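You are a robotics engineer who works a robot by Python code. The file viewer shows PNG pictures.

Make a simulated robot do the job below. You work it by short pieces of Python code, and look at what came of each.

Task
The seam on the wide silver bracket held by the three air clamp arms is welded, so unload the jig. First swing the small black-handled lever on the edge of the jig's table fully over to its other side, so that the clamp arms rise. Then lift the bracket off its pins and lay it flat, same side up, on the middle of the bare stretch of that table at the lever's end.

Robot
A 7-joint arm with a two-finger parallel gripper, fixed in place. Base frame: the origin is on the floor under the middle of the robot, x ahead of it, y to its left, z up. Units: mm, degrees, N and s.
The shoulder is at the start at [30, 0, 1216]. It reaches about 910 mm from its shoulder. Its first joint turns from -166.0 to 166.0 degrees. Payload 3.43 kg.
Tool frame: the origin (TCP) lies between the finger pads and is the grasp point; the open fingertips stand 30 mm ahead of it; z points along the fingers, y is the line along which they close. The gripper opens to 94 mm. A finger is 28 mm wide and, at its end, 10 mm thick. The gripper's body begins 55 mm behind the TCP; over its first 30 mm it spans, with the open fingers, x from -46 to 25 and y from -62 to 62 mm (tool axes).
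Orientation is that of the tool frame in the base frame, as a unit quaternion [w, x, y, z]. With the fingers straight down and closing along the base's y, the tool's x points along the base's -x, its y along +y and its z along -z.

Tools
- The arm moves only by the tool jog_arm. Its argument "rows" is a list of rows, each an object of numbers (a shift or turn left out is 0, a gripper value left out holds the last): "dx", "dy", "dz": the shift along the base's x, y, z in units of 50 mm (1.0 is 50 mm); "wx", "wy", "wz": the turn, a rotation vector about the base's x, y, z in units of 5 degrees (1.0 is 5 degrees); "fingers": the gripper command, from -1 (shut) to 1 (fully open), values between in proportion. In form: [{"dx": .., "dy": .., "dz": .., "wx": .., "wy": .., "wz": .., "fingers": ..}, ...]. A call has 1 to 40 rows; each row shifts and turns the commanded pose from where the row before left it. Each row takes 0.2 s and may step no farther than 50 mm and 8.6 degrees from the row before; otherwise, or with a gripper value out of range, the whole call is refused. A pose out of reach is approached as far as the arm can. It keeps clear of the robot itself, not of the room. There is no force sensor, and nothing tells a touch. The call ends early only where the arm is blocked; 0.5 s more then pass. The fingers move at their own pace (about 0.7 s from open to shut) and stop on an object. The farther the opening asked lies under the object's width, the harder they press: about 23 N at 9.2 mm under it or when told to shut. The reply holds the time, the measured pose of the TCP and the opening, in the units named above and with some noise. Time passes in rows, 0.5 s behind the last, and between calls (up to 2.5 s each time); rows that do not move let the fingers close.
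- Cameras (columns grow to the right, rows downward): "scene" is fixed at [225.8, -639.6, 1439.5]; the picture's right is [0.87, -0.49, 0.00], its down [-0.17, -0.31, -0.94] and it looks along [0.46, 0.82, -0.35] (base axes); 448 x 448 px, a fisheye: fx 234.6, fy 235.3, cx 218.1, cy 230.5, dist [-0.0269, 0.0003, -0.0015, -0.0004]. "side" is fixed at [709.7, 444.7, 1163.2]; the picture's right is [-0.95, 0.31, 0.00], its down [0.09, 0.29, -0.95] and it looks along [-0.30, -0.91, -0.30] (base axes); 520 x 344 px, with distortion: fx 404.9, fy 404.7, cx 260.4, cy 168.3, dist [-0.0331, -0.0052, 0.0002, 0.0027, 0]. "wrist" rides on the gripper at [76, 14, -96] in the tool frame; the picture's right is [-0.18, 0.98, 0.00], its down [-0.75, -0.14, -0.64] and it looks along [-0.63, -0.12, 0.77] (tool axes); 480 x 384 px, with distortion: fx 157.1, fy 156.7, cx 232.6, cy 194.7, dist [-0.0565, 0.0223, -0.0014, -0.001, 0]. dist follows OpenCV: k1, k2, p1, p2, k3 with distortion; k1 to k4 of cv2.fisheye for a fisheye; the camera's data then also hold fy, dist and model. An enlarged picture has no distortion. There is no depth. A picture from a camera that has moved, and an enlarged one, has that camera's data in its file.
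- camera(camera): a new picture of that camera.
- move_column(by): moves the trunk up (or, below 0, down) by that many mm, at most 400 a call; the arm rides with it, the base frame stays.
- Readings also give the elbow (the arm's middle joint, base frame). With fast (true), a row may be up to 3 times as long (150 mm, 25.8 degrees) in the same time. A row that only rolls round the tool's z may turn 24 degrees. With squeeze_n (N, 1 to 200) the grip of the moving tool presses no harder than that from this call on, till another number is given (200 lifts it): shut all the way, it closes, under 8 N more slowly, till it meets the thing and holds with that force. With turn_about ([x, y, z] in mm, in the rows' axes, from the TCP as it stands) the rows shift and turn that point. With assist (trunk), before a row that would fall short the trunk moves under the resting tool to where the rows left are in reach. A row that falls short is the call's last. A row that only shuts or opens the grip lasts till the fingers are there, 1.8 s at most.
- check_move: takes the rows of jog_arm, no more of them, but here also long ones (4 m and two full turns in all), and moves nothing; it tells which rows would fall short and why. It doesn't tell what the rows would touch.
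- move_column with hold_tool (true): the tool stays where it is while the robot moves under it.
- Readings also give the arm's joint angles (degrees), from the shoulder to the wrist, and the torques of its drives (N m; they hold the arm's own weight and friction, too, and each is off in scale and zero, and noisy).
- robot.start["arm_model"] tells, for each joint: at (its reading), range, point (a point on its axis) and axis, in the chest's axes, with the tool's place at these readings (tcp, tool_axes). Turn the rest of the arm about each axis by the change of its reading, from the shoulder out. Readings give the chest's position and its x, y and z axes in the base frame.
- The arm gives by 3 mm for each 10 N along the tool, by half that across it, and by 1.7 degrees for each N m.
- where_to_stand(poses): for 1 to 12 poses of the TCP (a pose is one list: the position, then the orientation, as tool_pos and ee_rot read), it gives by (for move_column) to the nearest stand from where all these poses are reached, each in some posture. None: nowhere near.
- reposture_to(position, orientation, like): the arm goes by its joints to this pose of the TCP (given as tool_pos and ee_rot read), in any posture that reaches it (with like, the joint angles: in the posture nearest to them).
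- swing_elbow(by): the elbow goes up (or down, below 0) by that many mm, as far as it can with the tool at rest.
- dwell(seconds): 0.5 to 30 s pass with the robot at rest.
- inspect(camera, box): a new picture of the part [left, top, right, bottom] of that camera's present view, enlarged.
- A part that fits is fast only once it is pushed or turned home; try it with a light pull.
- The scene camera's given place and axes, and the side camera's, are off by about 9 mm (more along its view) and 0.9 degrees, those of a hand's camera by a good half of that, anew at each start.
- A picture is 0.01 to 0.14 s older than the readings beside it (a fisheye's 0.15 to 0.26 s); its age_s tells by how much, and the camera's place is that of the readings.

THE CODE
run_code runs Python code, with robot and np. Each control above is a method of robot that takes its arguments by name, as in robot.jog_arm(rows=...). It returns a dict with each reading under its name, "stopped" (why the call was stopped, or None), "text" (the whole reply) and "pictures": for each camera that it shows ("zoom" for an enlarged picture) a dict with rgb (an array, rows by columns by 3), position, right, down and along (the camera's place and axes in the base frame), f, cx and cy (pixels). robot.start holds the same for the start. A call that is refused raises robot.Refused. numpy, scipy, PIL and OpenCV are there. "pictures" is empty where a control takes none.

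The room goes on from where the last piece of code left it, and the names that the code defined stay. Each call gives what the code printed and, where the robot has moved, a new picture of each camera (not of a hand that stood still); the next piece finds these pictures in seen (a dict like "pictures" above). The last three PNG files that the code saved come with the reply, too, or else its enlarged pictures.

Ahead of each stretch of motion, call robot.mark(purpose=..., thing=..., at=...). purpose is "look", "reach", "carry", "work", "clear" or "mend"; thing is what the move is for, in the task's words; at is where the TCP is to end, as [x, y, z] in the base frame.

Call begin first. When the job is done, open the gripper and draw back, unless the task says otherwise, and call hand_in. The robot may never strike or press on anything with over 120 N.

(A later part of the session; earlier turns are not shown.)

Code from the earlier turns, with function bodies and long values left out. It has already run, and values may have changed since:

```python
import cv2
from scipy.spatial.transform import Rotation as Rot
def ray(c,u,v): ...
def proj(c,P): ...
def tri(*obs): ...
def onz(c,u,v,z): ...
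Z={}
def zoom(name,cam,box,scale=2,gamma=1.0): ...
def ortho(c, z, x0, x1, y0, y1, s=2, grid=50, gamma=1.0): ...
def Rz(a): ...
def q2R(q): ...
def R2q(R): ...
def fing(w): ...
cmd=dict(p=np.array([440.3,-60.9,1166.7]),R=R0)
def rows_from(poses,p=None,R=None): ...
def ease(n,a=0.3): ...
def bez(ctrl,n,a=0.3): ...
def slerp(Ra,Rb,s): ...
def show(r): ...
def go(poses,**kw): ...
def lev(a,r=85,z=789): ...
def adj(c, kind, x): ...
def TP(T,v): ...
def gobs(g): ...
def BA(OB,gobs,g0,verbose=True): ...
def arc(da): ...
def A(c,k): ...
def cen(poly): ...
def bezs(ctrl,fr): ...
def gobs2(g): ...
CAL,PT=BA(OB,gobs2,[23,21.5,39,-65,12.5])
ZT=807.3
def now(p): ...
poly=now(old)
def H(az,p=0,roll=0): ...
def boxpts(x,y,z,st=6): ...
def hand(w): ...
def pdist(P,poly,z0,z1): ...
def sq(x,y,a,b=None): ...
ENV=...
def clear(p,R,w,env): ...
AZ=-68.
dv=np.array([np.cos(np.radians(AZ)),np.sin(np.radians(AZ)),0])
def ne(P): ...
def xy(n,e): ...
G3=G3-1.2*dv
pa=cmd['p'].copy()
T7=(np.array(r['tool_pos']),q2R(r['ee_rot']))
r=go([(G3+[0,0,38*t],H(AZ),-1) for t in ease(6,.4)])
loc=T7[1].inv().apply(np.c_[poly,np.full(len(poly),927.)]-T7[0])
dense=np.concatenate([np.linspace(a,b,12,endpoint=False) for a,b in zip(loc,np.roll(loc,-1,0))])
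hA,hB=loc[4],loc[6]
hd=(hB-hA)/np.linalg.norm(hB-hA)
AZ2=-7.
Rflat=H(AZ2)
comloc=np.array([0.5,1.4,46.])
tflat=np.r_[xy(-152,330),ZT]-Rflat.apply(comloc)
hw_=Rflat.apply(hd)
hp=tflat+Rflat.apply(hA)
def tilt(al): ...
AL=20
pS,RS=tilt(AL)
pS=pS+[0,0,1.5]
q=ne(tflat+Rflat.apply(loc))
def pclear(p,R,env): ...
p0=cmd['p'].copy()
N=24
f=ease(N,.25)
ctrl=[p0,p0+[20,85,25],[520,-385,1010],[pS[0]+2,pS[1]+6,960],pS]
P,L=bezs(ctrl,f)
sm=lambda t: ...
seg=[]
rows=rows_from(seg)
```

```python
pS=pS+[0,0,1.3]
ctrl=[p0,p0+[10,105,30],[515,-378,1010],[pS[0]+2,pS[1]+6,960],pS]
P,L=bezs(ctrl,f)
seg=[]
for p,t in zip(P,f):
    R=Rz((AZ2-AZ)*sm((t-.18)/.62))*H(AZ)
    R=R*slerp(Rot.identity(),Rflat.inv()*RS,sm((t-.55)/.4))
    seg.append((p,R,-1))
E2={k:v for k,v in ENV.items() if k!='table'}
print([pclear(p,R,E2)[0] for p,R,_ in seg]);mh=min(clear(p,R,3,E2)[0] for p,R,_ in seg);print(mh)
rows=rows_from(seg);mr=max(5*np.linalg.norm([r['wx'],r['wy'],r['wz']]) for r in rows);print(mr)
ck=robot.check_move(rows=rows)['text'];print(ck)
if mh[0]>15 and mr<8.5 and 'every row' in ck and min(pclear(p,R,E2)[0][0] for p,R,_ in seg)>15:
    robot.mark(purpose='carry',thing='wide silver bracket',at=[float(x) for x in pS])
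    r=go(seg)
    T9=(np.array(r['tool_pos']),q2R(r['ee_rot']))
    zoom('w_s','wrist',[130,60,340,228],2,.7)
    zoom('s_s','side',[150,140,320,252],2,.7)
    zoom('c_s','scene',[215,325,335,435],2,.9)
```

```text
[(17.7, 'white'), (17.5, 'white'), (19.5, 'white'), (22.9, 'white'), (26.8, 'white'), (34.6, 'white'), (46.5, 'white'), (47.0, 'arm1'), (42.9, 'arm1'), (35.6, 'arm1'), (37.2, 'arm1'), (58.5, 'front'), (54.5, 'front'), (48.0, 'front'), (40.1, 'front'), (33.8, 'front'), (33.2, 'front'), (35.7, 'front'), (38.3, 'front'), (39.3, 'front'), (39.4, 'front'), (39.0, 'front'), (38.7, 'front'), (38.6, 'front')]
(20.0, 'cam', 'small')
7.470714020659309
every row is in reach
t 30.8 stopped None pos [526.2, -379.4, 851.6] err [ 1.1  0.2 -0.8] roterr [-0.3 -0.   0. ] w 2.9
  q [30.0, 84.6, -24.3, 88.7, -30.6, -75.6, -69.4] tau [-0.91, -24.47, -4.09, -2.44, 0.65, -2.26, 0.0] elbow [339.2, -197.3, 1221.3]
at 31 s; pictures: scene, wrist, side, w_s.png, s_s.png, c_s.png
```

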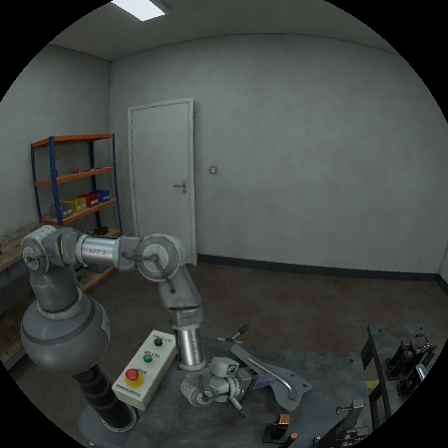

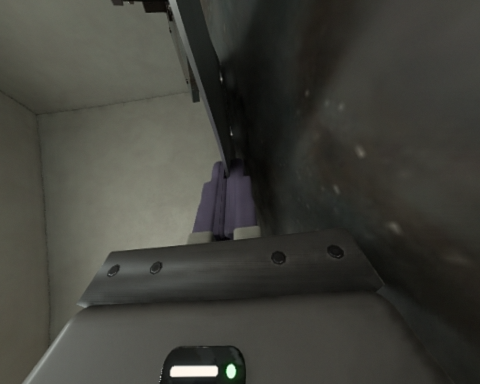

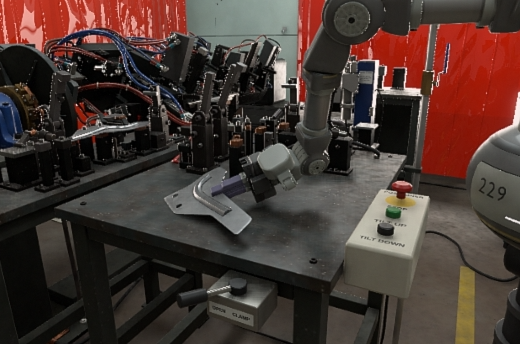

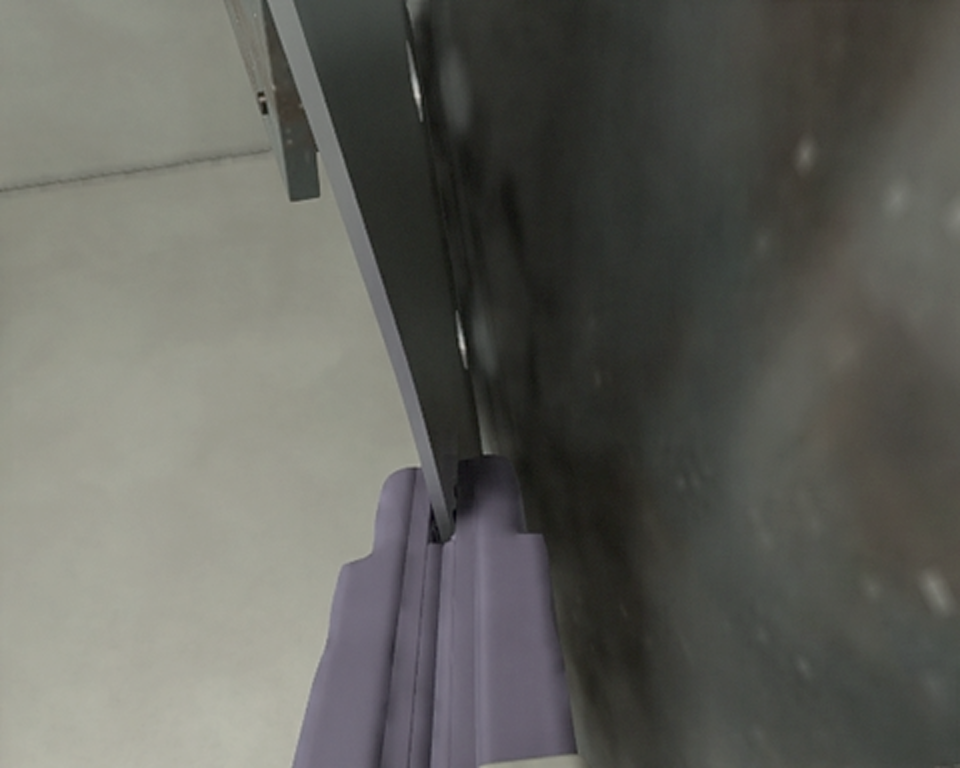

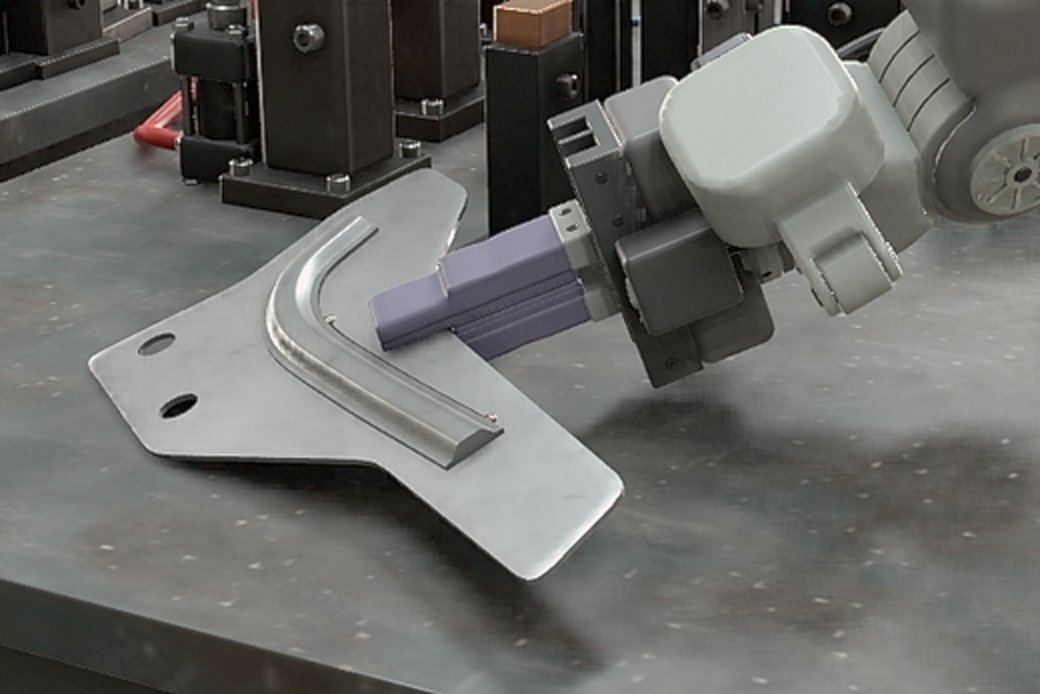

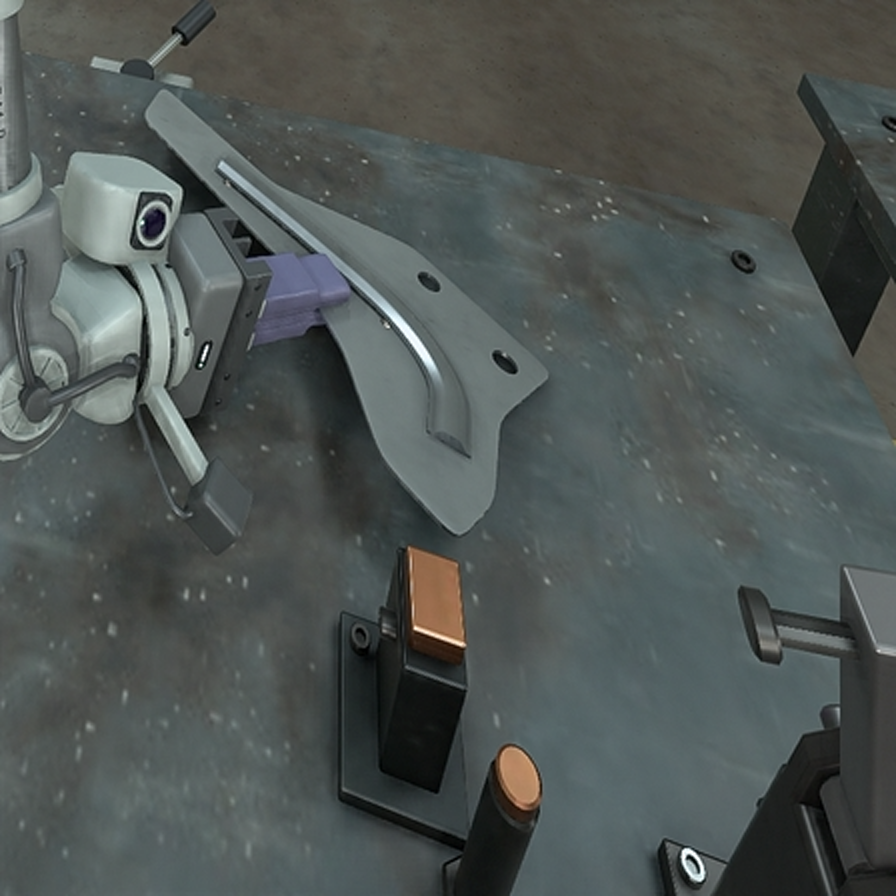

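```python
ss=A(Z['s_s'],'s');cs=A(Z['c_s'],'c')
for nm,o in dict(h1=[(ss,179,406),(cs,429,282)],h2=[(ss,156,345),(cs,505,362)],w2=[(ss,330,319),(cs,386,324)],w1=[(ss,493,418),(cs,229,182)],lobe=[(ss,88,364),(cs,548,377)]).items():
    p,e=tri(*o);print(nm,p,e,T9[1].inv().apply(p-T9[0]))
zs=A(zoom('s_t','side',[90,195,330,285],2,1),'s');zc=A(zoom('c_t','scene',[190,335,340,400],2,1),'c')
def hp_(im):
    g=im.astype(np.float32).mean(2);return cv2.GaussianBlur(g,(0,0),1.5)-cv2.GaussianBlur(g,(0,0),7)
for box in [(690,760,-450,-385),(640,720,-330,-290),(470,530,-200,-140)]:
    sc=[]
    for z in np.arange(801,815,1.):
        a=hp_(ortho(zs,z,*box,s=2,grid=0));b=hp_(ortho(zc,z,*box,s=2,grid=0))
        m=cv2.matchTemplate(a,b[8:-8,8:-8],cv2.TM_CCOEFF_NORMED);sc.append(round(float(m[6:11,6:11].max()),2))
    print(box,sc)
zoom('s_e','side',[158,185,208,218],2,.8)
```

```text
h1 [ 625.5 -404.3  817.8] [0. 0.] [ 11.   -0.8 107.2]
h2 [ 626.6 -462.1  820.3] [0.1 0.1] [ 68.4  -0.9 115. ]
w2 [ 566.9 -416.6  840.2] [0.1 0.1] [31.5 -1.4 46.6]
w1 [ 536.1 -294.2  845.7] [1.2 1.2] [-85.9  -1.7   0.1]
lobe [ 650.9 -478.   809.1] [0.8 0.8] [ 80.5   2.  143.5]
(690, 760, -450, -385) [0.05, 0.03, 0.02, 0.01, 0.02, 0.04, 0.03, 0.18, 0.91, 0.89, 0.02, 0.04, 0.03, 0.0]
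(640, 720, -330, -290) [0.13, 0.12, 0.1, 0.02, -0.06, -0.08, 0.06, 0.36, 0.55, 0.33, -0.11, -0.01, 0.02, 0.03]
(470, 530, -200, -140) [-0.0, 0.07, 0.1, 0.06, -0.02, -0.0, -0.05, 0.61, 0.87, 0.51, -0.07, -0.08, 0.03, 0.1]
at 31 s; pictures: s_t.png, c_t.png, s_e.png
```

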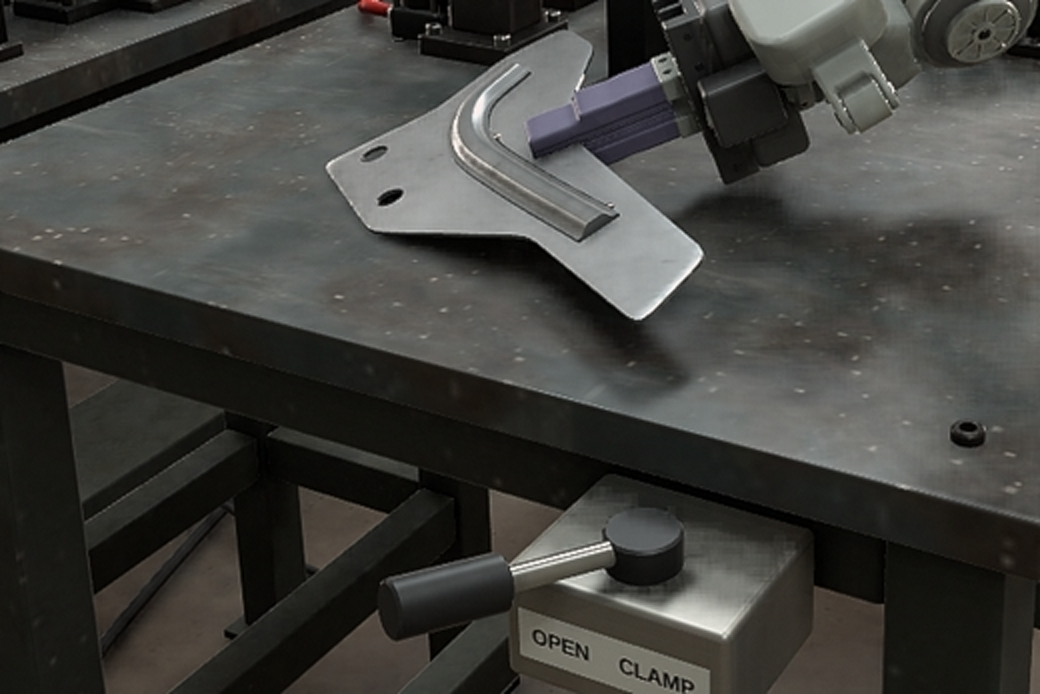

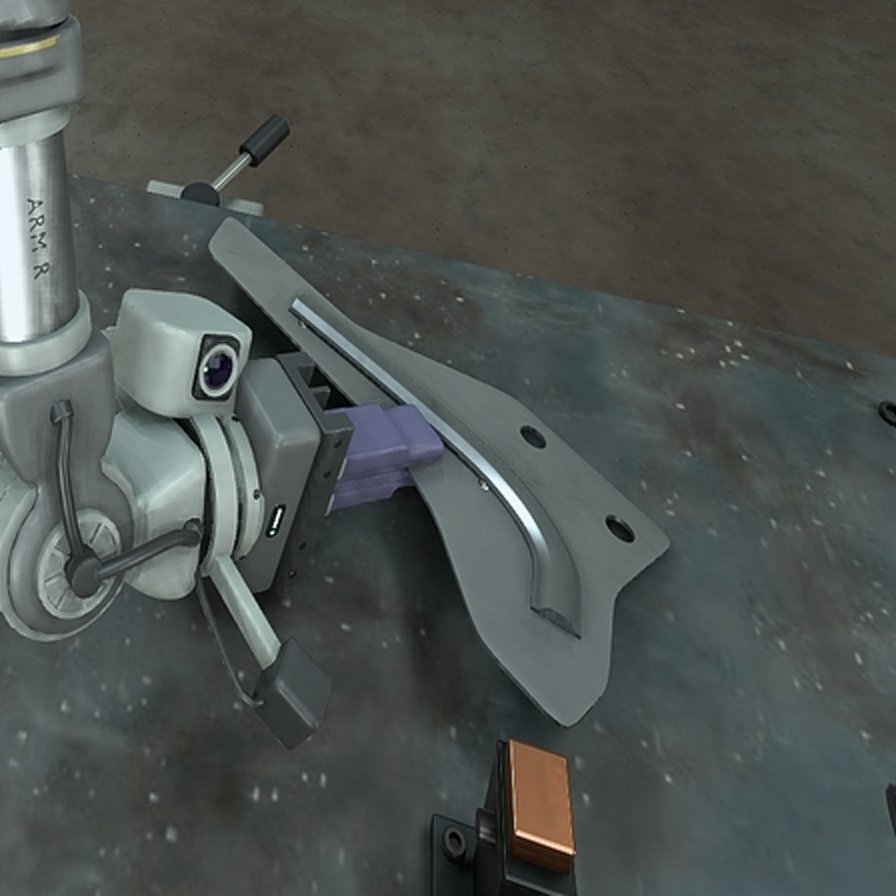

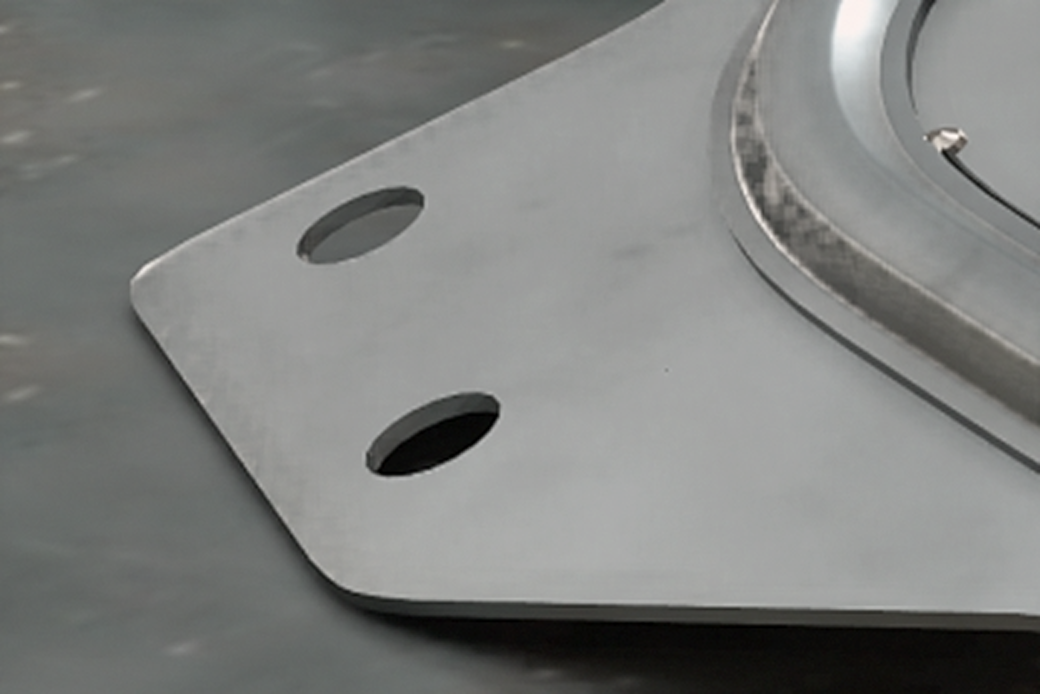

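```python
ZT=809.4;ENV['table']=(ENV['table'][0],700,ZT)
wo=24.;Fl=np.array([0,wo/2,30.])
pc=cmd['p'].copy();Rc=cmd['R'];F0=pc+Rc.apply(Fl)
zc_=Rc.apply([0,0,1]);azc=np.degrees(np.arctan2(zc_[1],zc_[0]));pit0=np.degrees(np.arcsin(-zc_[2]))
roll0=np.degrees((H(azc,pit0).inv()*Rc).as_rotvec()[2]);print(azc,pit0,roll0)
dh=np.array([np.cos(np.radians(azc)),np.sin(np.radians(azc)),0])
cor=np.array([[x,wo/2+10,30.] for x in(-14,14)])
c0=(pc+Rc.apply(cor))[:,2].min()-ZT;print(c0)
keys=[(0.5,20.5,.9,c0*.8),(2,22.5,.7,c0*.45),(4,25,.5,2.2),(7.5,28,.35,1.2),(12,31.5,.2,1.2),(17,35,.1,1.2),(22,38,0,1.2),(28,40,0,1.2),(35,41,0,1.6),(40,41.5,0,2.5)]
seg=[(pc,Rc,fing(wo))]
for back,pit,rl,cl in keys:
    R=H(azc,pit,roll0*rl);p=F0-back*dh-R.apply(Fl);p[2]+=ZT+cl-(p+R.apply(cor))[:,2].min()
    seg.append((p,R,fing(wo)));print(p,clear(p,R,wo,ENV))
ck=robot.check_move(rows=rows_from(seg))['text'];print(ck)
if 'every row' in ck:
    robot.mark(purpose='carry',thing='wide silver bracket',at=[float(x) for x in seg[-1][0]])
    r=go(seg)
    zoom('w_u','wrist',[130,60,340,228],2,.7)
    zoom('s_v','side',[150,140,320,252],2,.7)
    zoom('c_v','scene',[215,325,335,435],2,.9)
```

```text
-7.840636870619649 19.411398413029318 -4.912061843278974
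11.251349578461145
[ 525.  -379.7  850.5] [(9.0, 'fl', 'table'), (12.8, 'body', 'table'), (32.5, 'wrist', 'table')]
[ 524.3 -379.8  847. ] [(5.1, 'fl', 'table'), (12.1, 'body', 'table'), (34.6, 'wrist', 'table')]
[ 523.3 -379.8  844.7] [(2.2, 'fl', 'table'), (13.2, 'body', 'table'), (33.0, 'fu', 'table')]
[ 521.  -379.7  844.5] [(1.2, 'fl', 'table'), (17.0, 'body', 'table'), (31.2, 'fu', 'table')]
[ 518.1 -379.4  845.2] [(1.2, 'fl', 'table'), (22.4, 'body', 'table'), (30.2, 'fu', 'table')]
[ 514.7 -379.1  845.9] [(1.2, 'fl', 'table'), (27.8, 'body', 'table'), (29.1, 'fu', 'table')]
[ 511.2 -378.7  846.4] [(1.2, 'fl', 'table'), (28.0, 'fu', 'table'), (32.3, 'body', 'table')]
[ 506.2 -378.   846.7] [(1.2, 'fl', 'table'), (27.2, 'fu', 'table'), (35.2, 'body', 'table')]
[ 499.8 -377.1  847.3] [(1.6, 'fl', 'table'), (27.3, 'fu', 'table'), (37.0, 'body', 'table')]
[ 495.1 -376.5  848.3] [(2.5, 'fl', 'table'), (28.0, 'fu', 'table'), (38.6, 'body', 'table')]
every row is in reach
t 34.0 stopped None pos [495.5, -375.6, 848.8] err [0.4 0.9 0.5] roterr [ 0.2 -0.1 -0.1] w 23.9
  q [26.1, 76.9, -28.8, 94.9, -45.1, -57.0, -54.1] tau [-0.96, -22.11, -5.03, -1.53, 0.15, -0.98, -0.01] elbow [348.7, -177.2, 1270.4]
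at 34 s; pictures: scene, wrist, side, w_u.png, s_v.png, c_v.png
```

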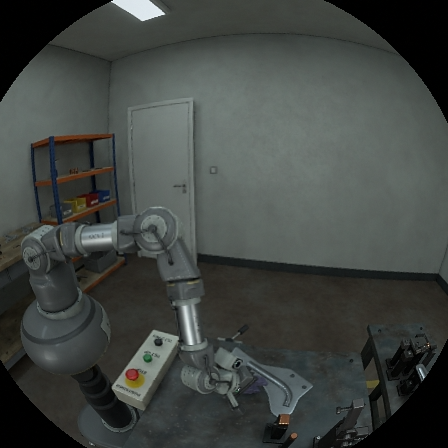

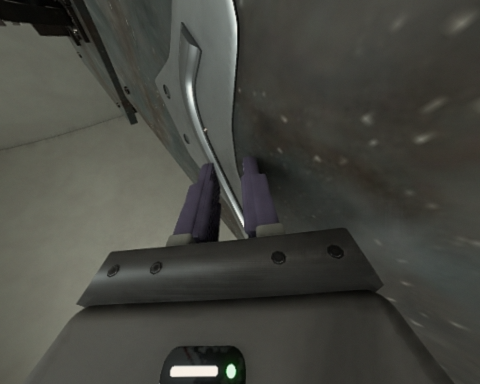

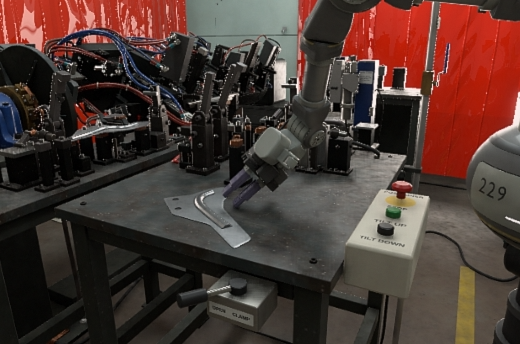

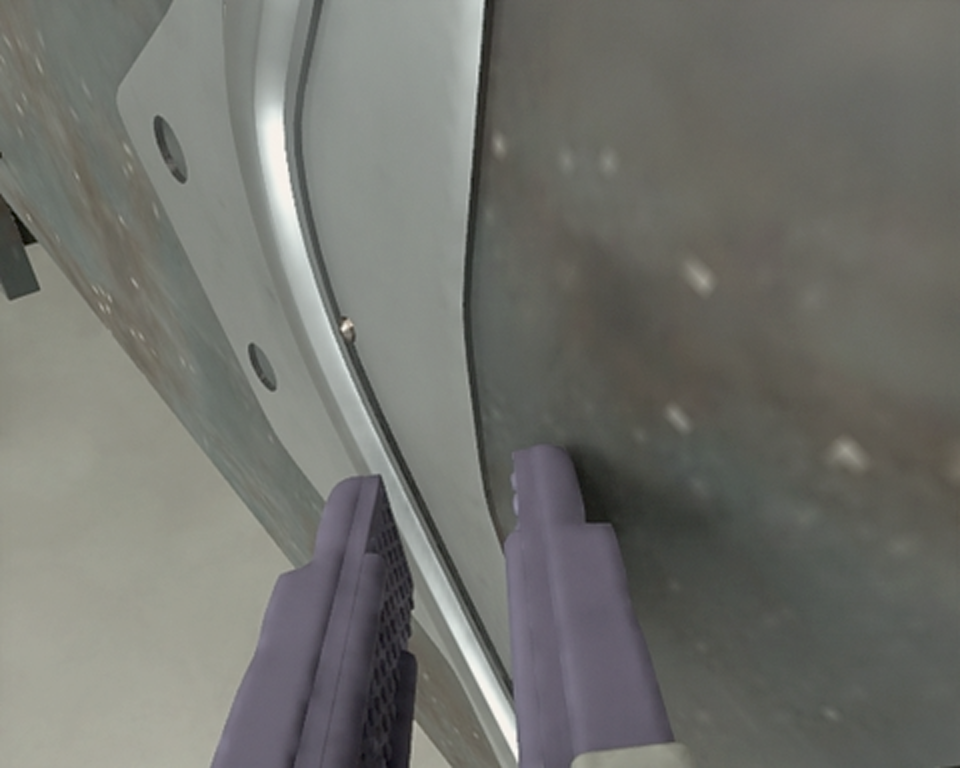

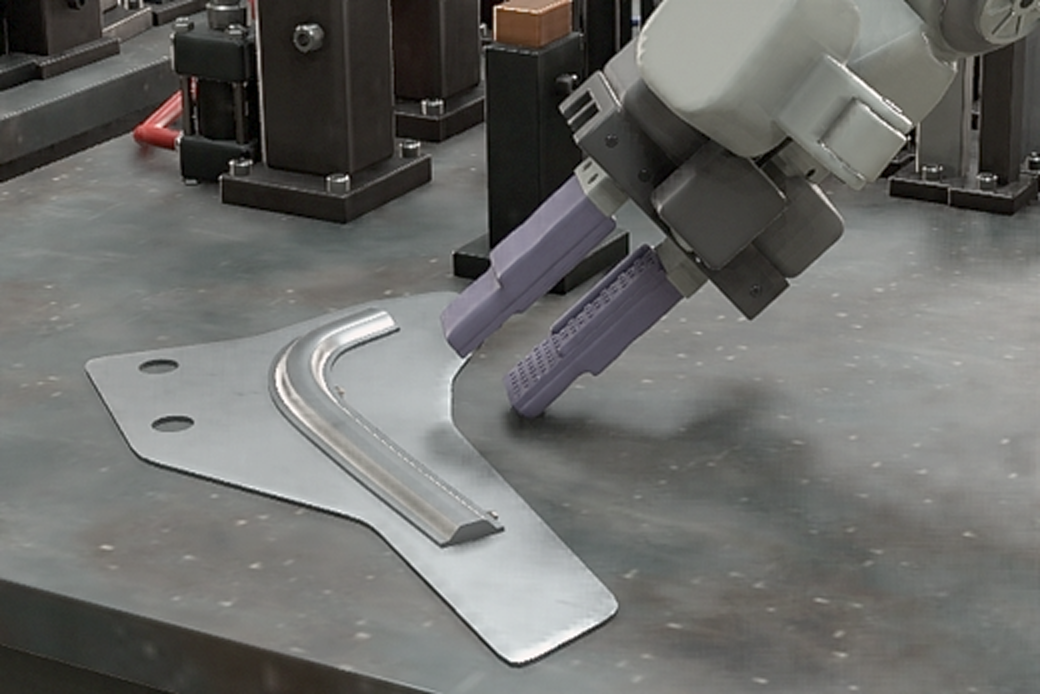

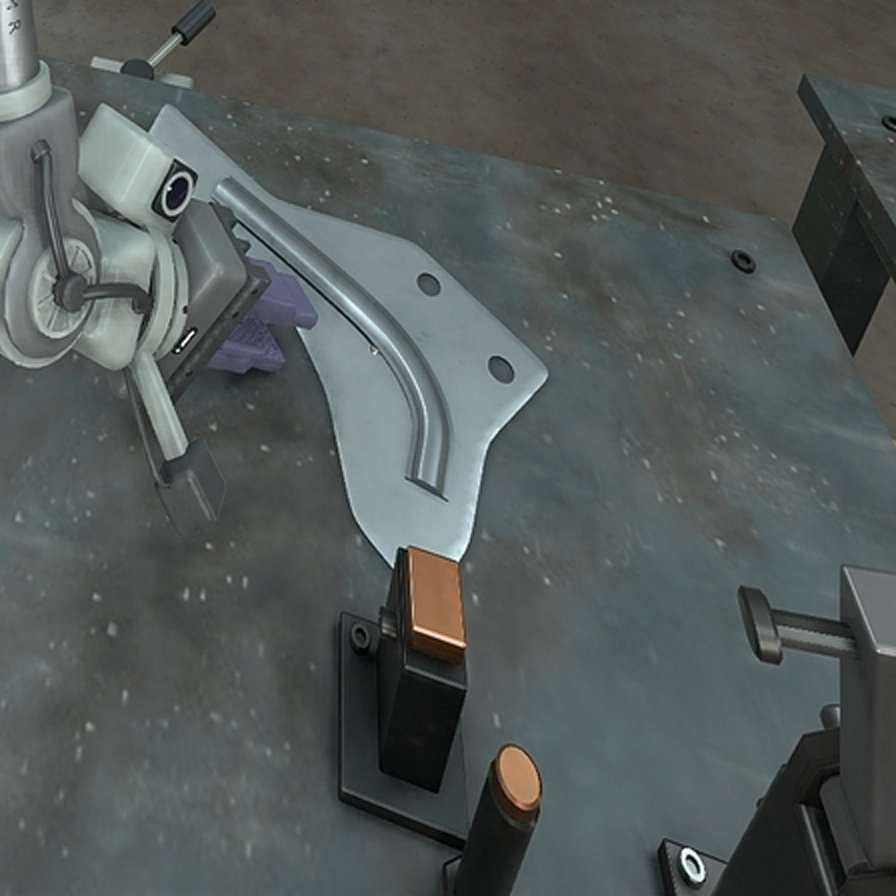

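```python
sv=A(Z['s_v'],'s');cv_=A(Z['c_v'],'c')
for nm,o in dict(h1=[(sv,172,423),(cv_,428,284)],h2=[(sv,158,366),(cv_,501,370)],w2=[(sv,339,391),(cv_,374,349)],lobe=[(sv,87,364),(cv_,548,377)],tip=[(sv,514,663),(cv_,165,105)]).items():
    p,e=tri(*o);print(nm,p,e,ne(p))
out=np.array([onz(sv,u,v,811.8)[:2] for u,v in [(87,361),(137,455),(368,524),(512,663),(620,610),(453,420),(454,378),(480,330),(455,292),(390,298),(230,340)]])
a,cc=cen(out);q=ne(out);print('area',a,'centre (n,e)',ne(cc),'extent',q.min(0),q.max(0))
pc=cmd['p'].copy();Rc=cmd['R'];end=pc+[-40,25,190]
P,_=bez([pc,pc+[-18,3,50],end],8)
seg=[(p,Rc,fing(w_)) for p,w_ in zip(P,(24,24,50,94,94,94,94,94))]
print([clear(p,R,w_,ENV)[0] for (p,R,_),w_ in zip(seg,(24,24,50,94,94,94,94,94))])
ck=robot.check_move(rows=rows_from(seg))['text'];print(ck)
if 'every row' in ck and np.linalg.norm(ne(cc)[0]-[-152,325])<25:
    robot.mark(purpose='clear',thing='wide silver bracket',at=[float(x) for x in end])
    r=go(seg)
    zoom('s_f','side',[30,50,420,338],2,.7)
    zoom('c_f','scene',[150,310,390,448],2,.8)
    zoom('s_fl','side',[165,255,290,340],1.5,.8)
```

```text
h1 [ 628.2 -402.7  811.9] [0.4 0.4] [[-117.1  387.3]]
h2 [ 626.3 -461.3  811.7] [0.3 0.3] [[-159.8  427.6]]
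w2 [ 565.  -413.   812.3] [0.3 0.3] [[-169.2  350.1]]
lobe [ 651.1 -478.   809.1] [1. 1.] [[-153.9  456.9]]
tip [ 553.6 -192.1  810.1] [1.4 1.4] [[-21.6 185.3]]
area 26802.75993505757 centre (n,e) [[-144.7  330.4]] extent [-282.6  173.3] [-18.7 455.9]
[(11.9, 'fl', 'table'), (36.7, 'fl', 'table'), (57.0, 'fl', 'table'), (70.7, 'fl', 'table'), (101.0, 'fl', 'table'), (131.3, 'fl', 'table'), (153.0, 'fl', 'front'), (157.3, 'fl', 'front')]
every row is in reach
t 36.1 stopped None pos [456.1, -350.6, 1038.9] err [1.  0.9 0.6] roterr [-0.2 -0.2  0.3] w 94.1
  q [21.1, 47.9, -36.4, 116.8, -61.0, -55.4, -48.5] tau [-0.55, -17.61, -4.67, -3.23, 0.23, -1.0, 0.0] elbow [295.3, -121.8, 1444.6]
at 36 s; pictures: scene, wrist, side, s_f.png, c_f.png, s_fl.png
```

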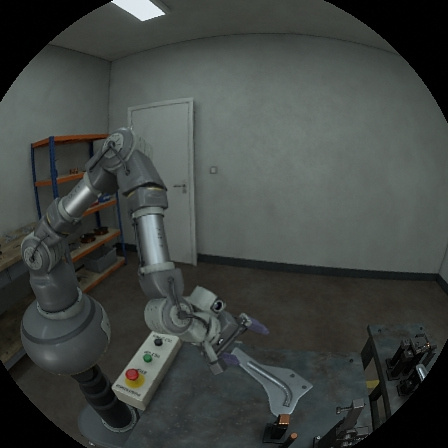

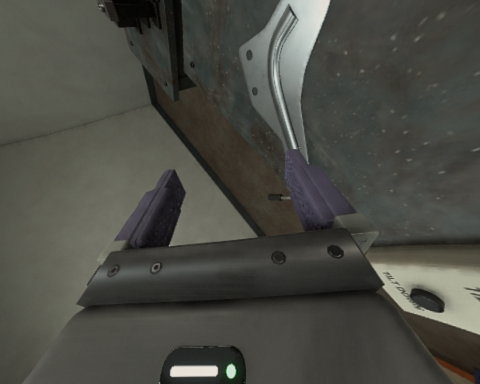

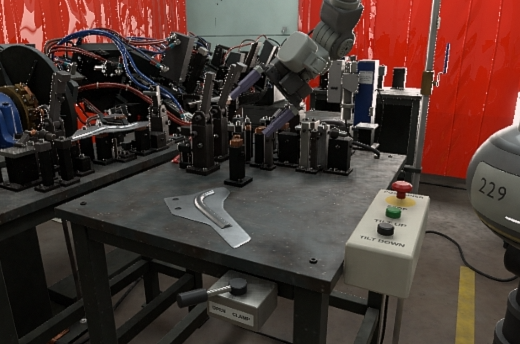

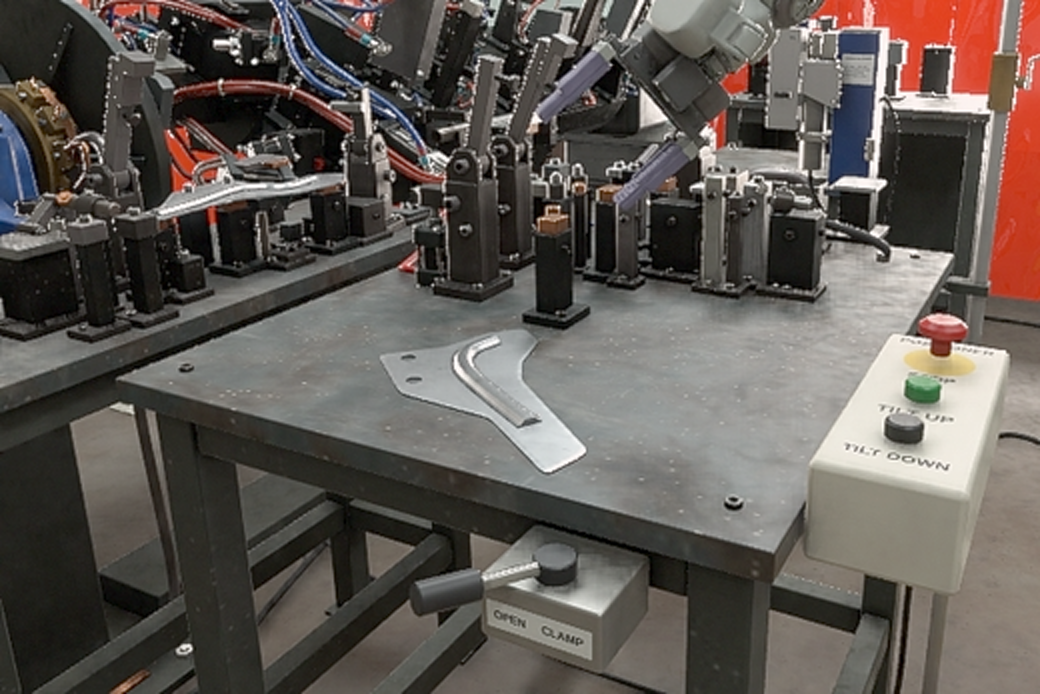

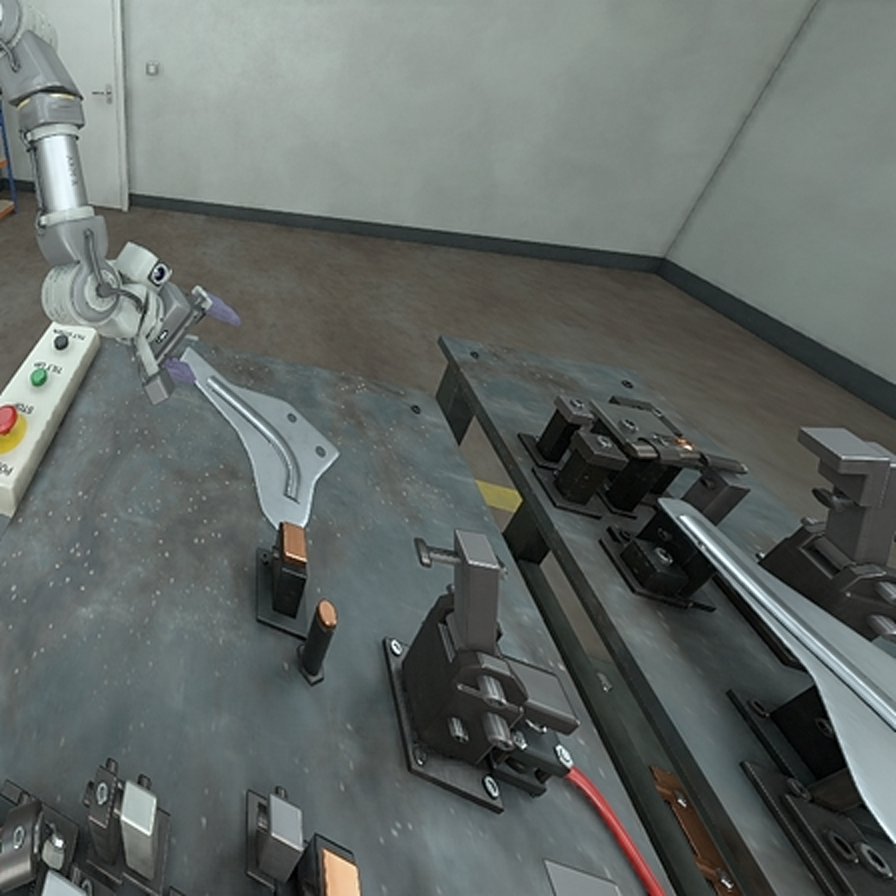

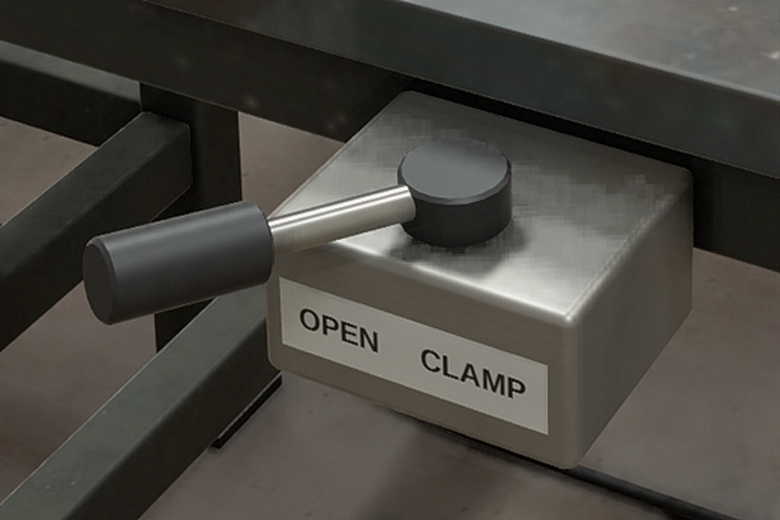

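```python
p=onz(A(Z['s_fl'],'s'),98,283,PT['end'][2]);d=p-PT['hub'];print(p,np.degrees(np.arctan2(d[1],d[0]))-45.2,np.linalg.norm(d[:2]))
```

```text
[ 666.8 -101.1  784. ] -30.198480518169376 104.72696847889131
at 36 s; pictures: none, as the robot has not moved
```

Request:
hand_in()

```text
Handed in.
```

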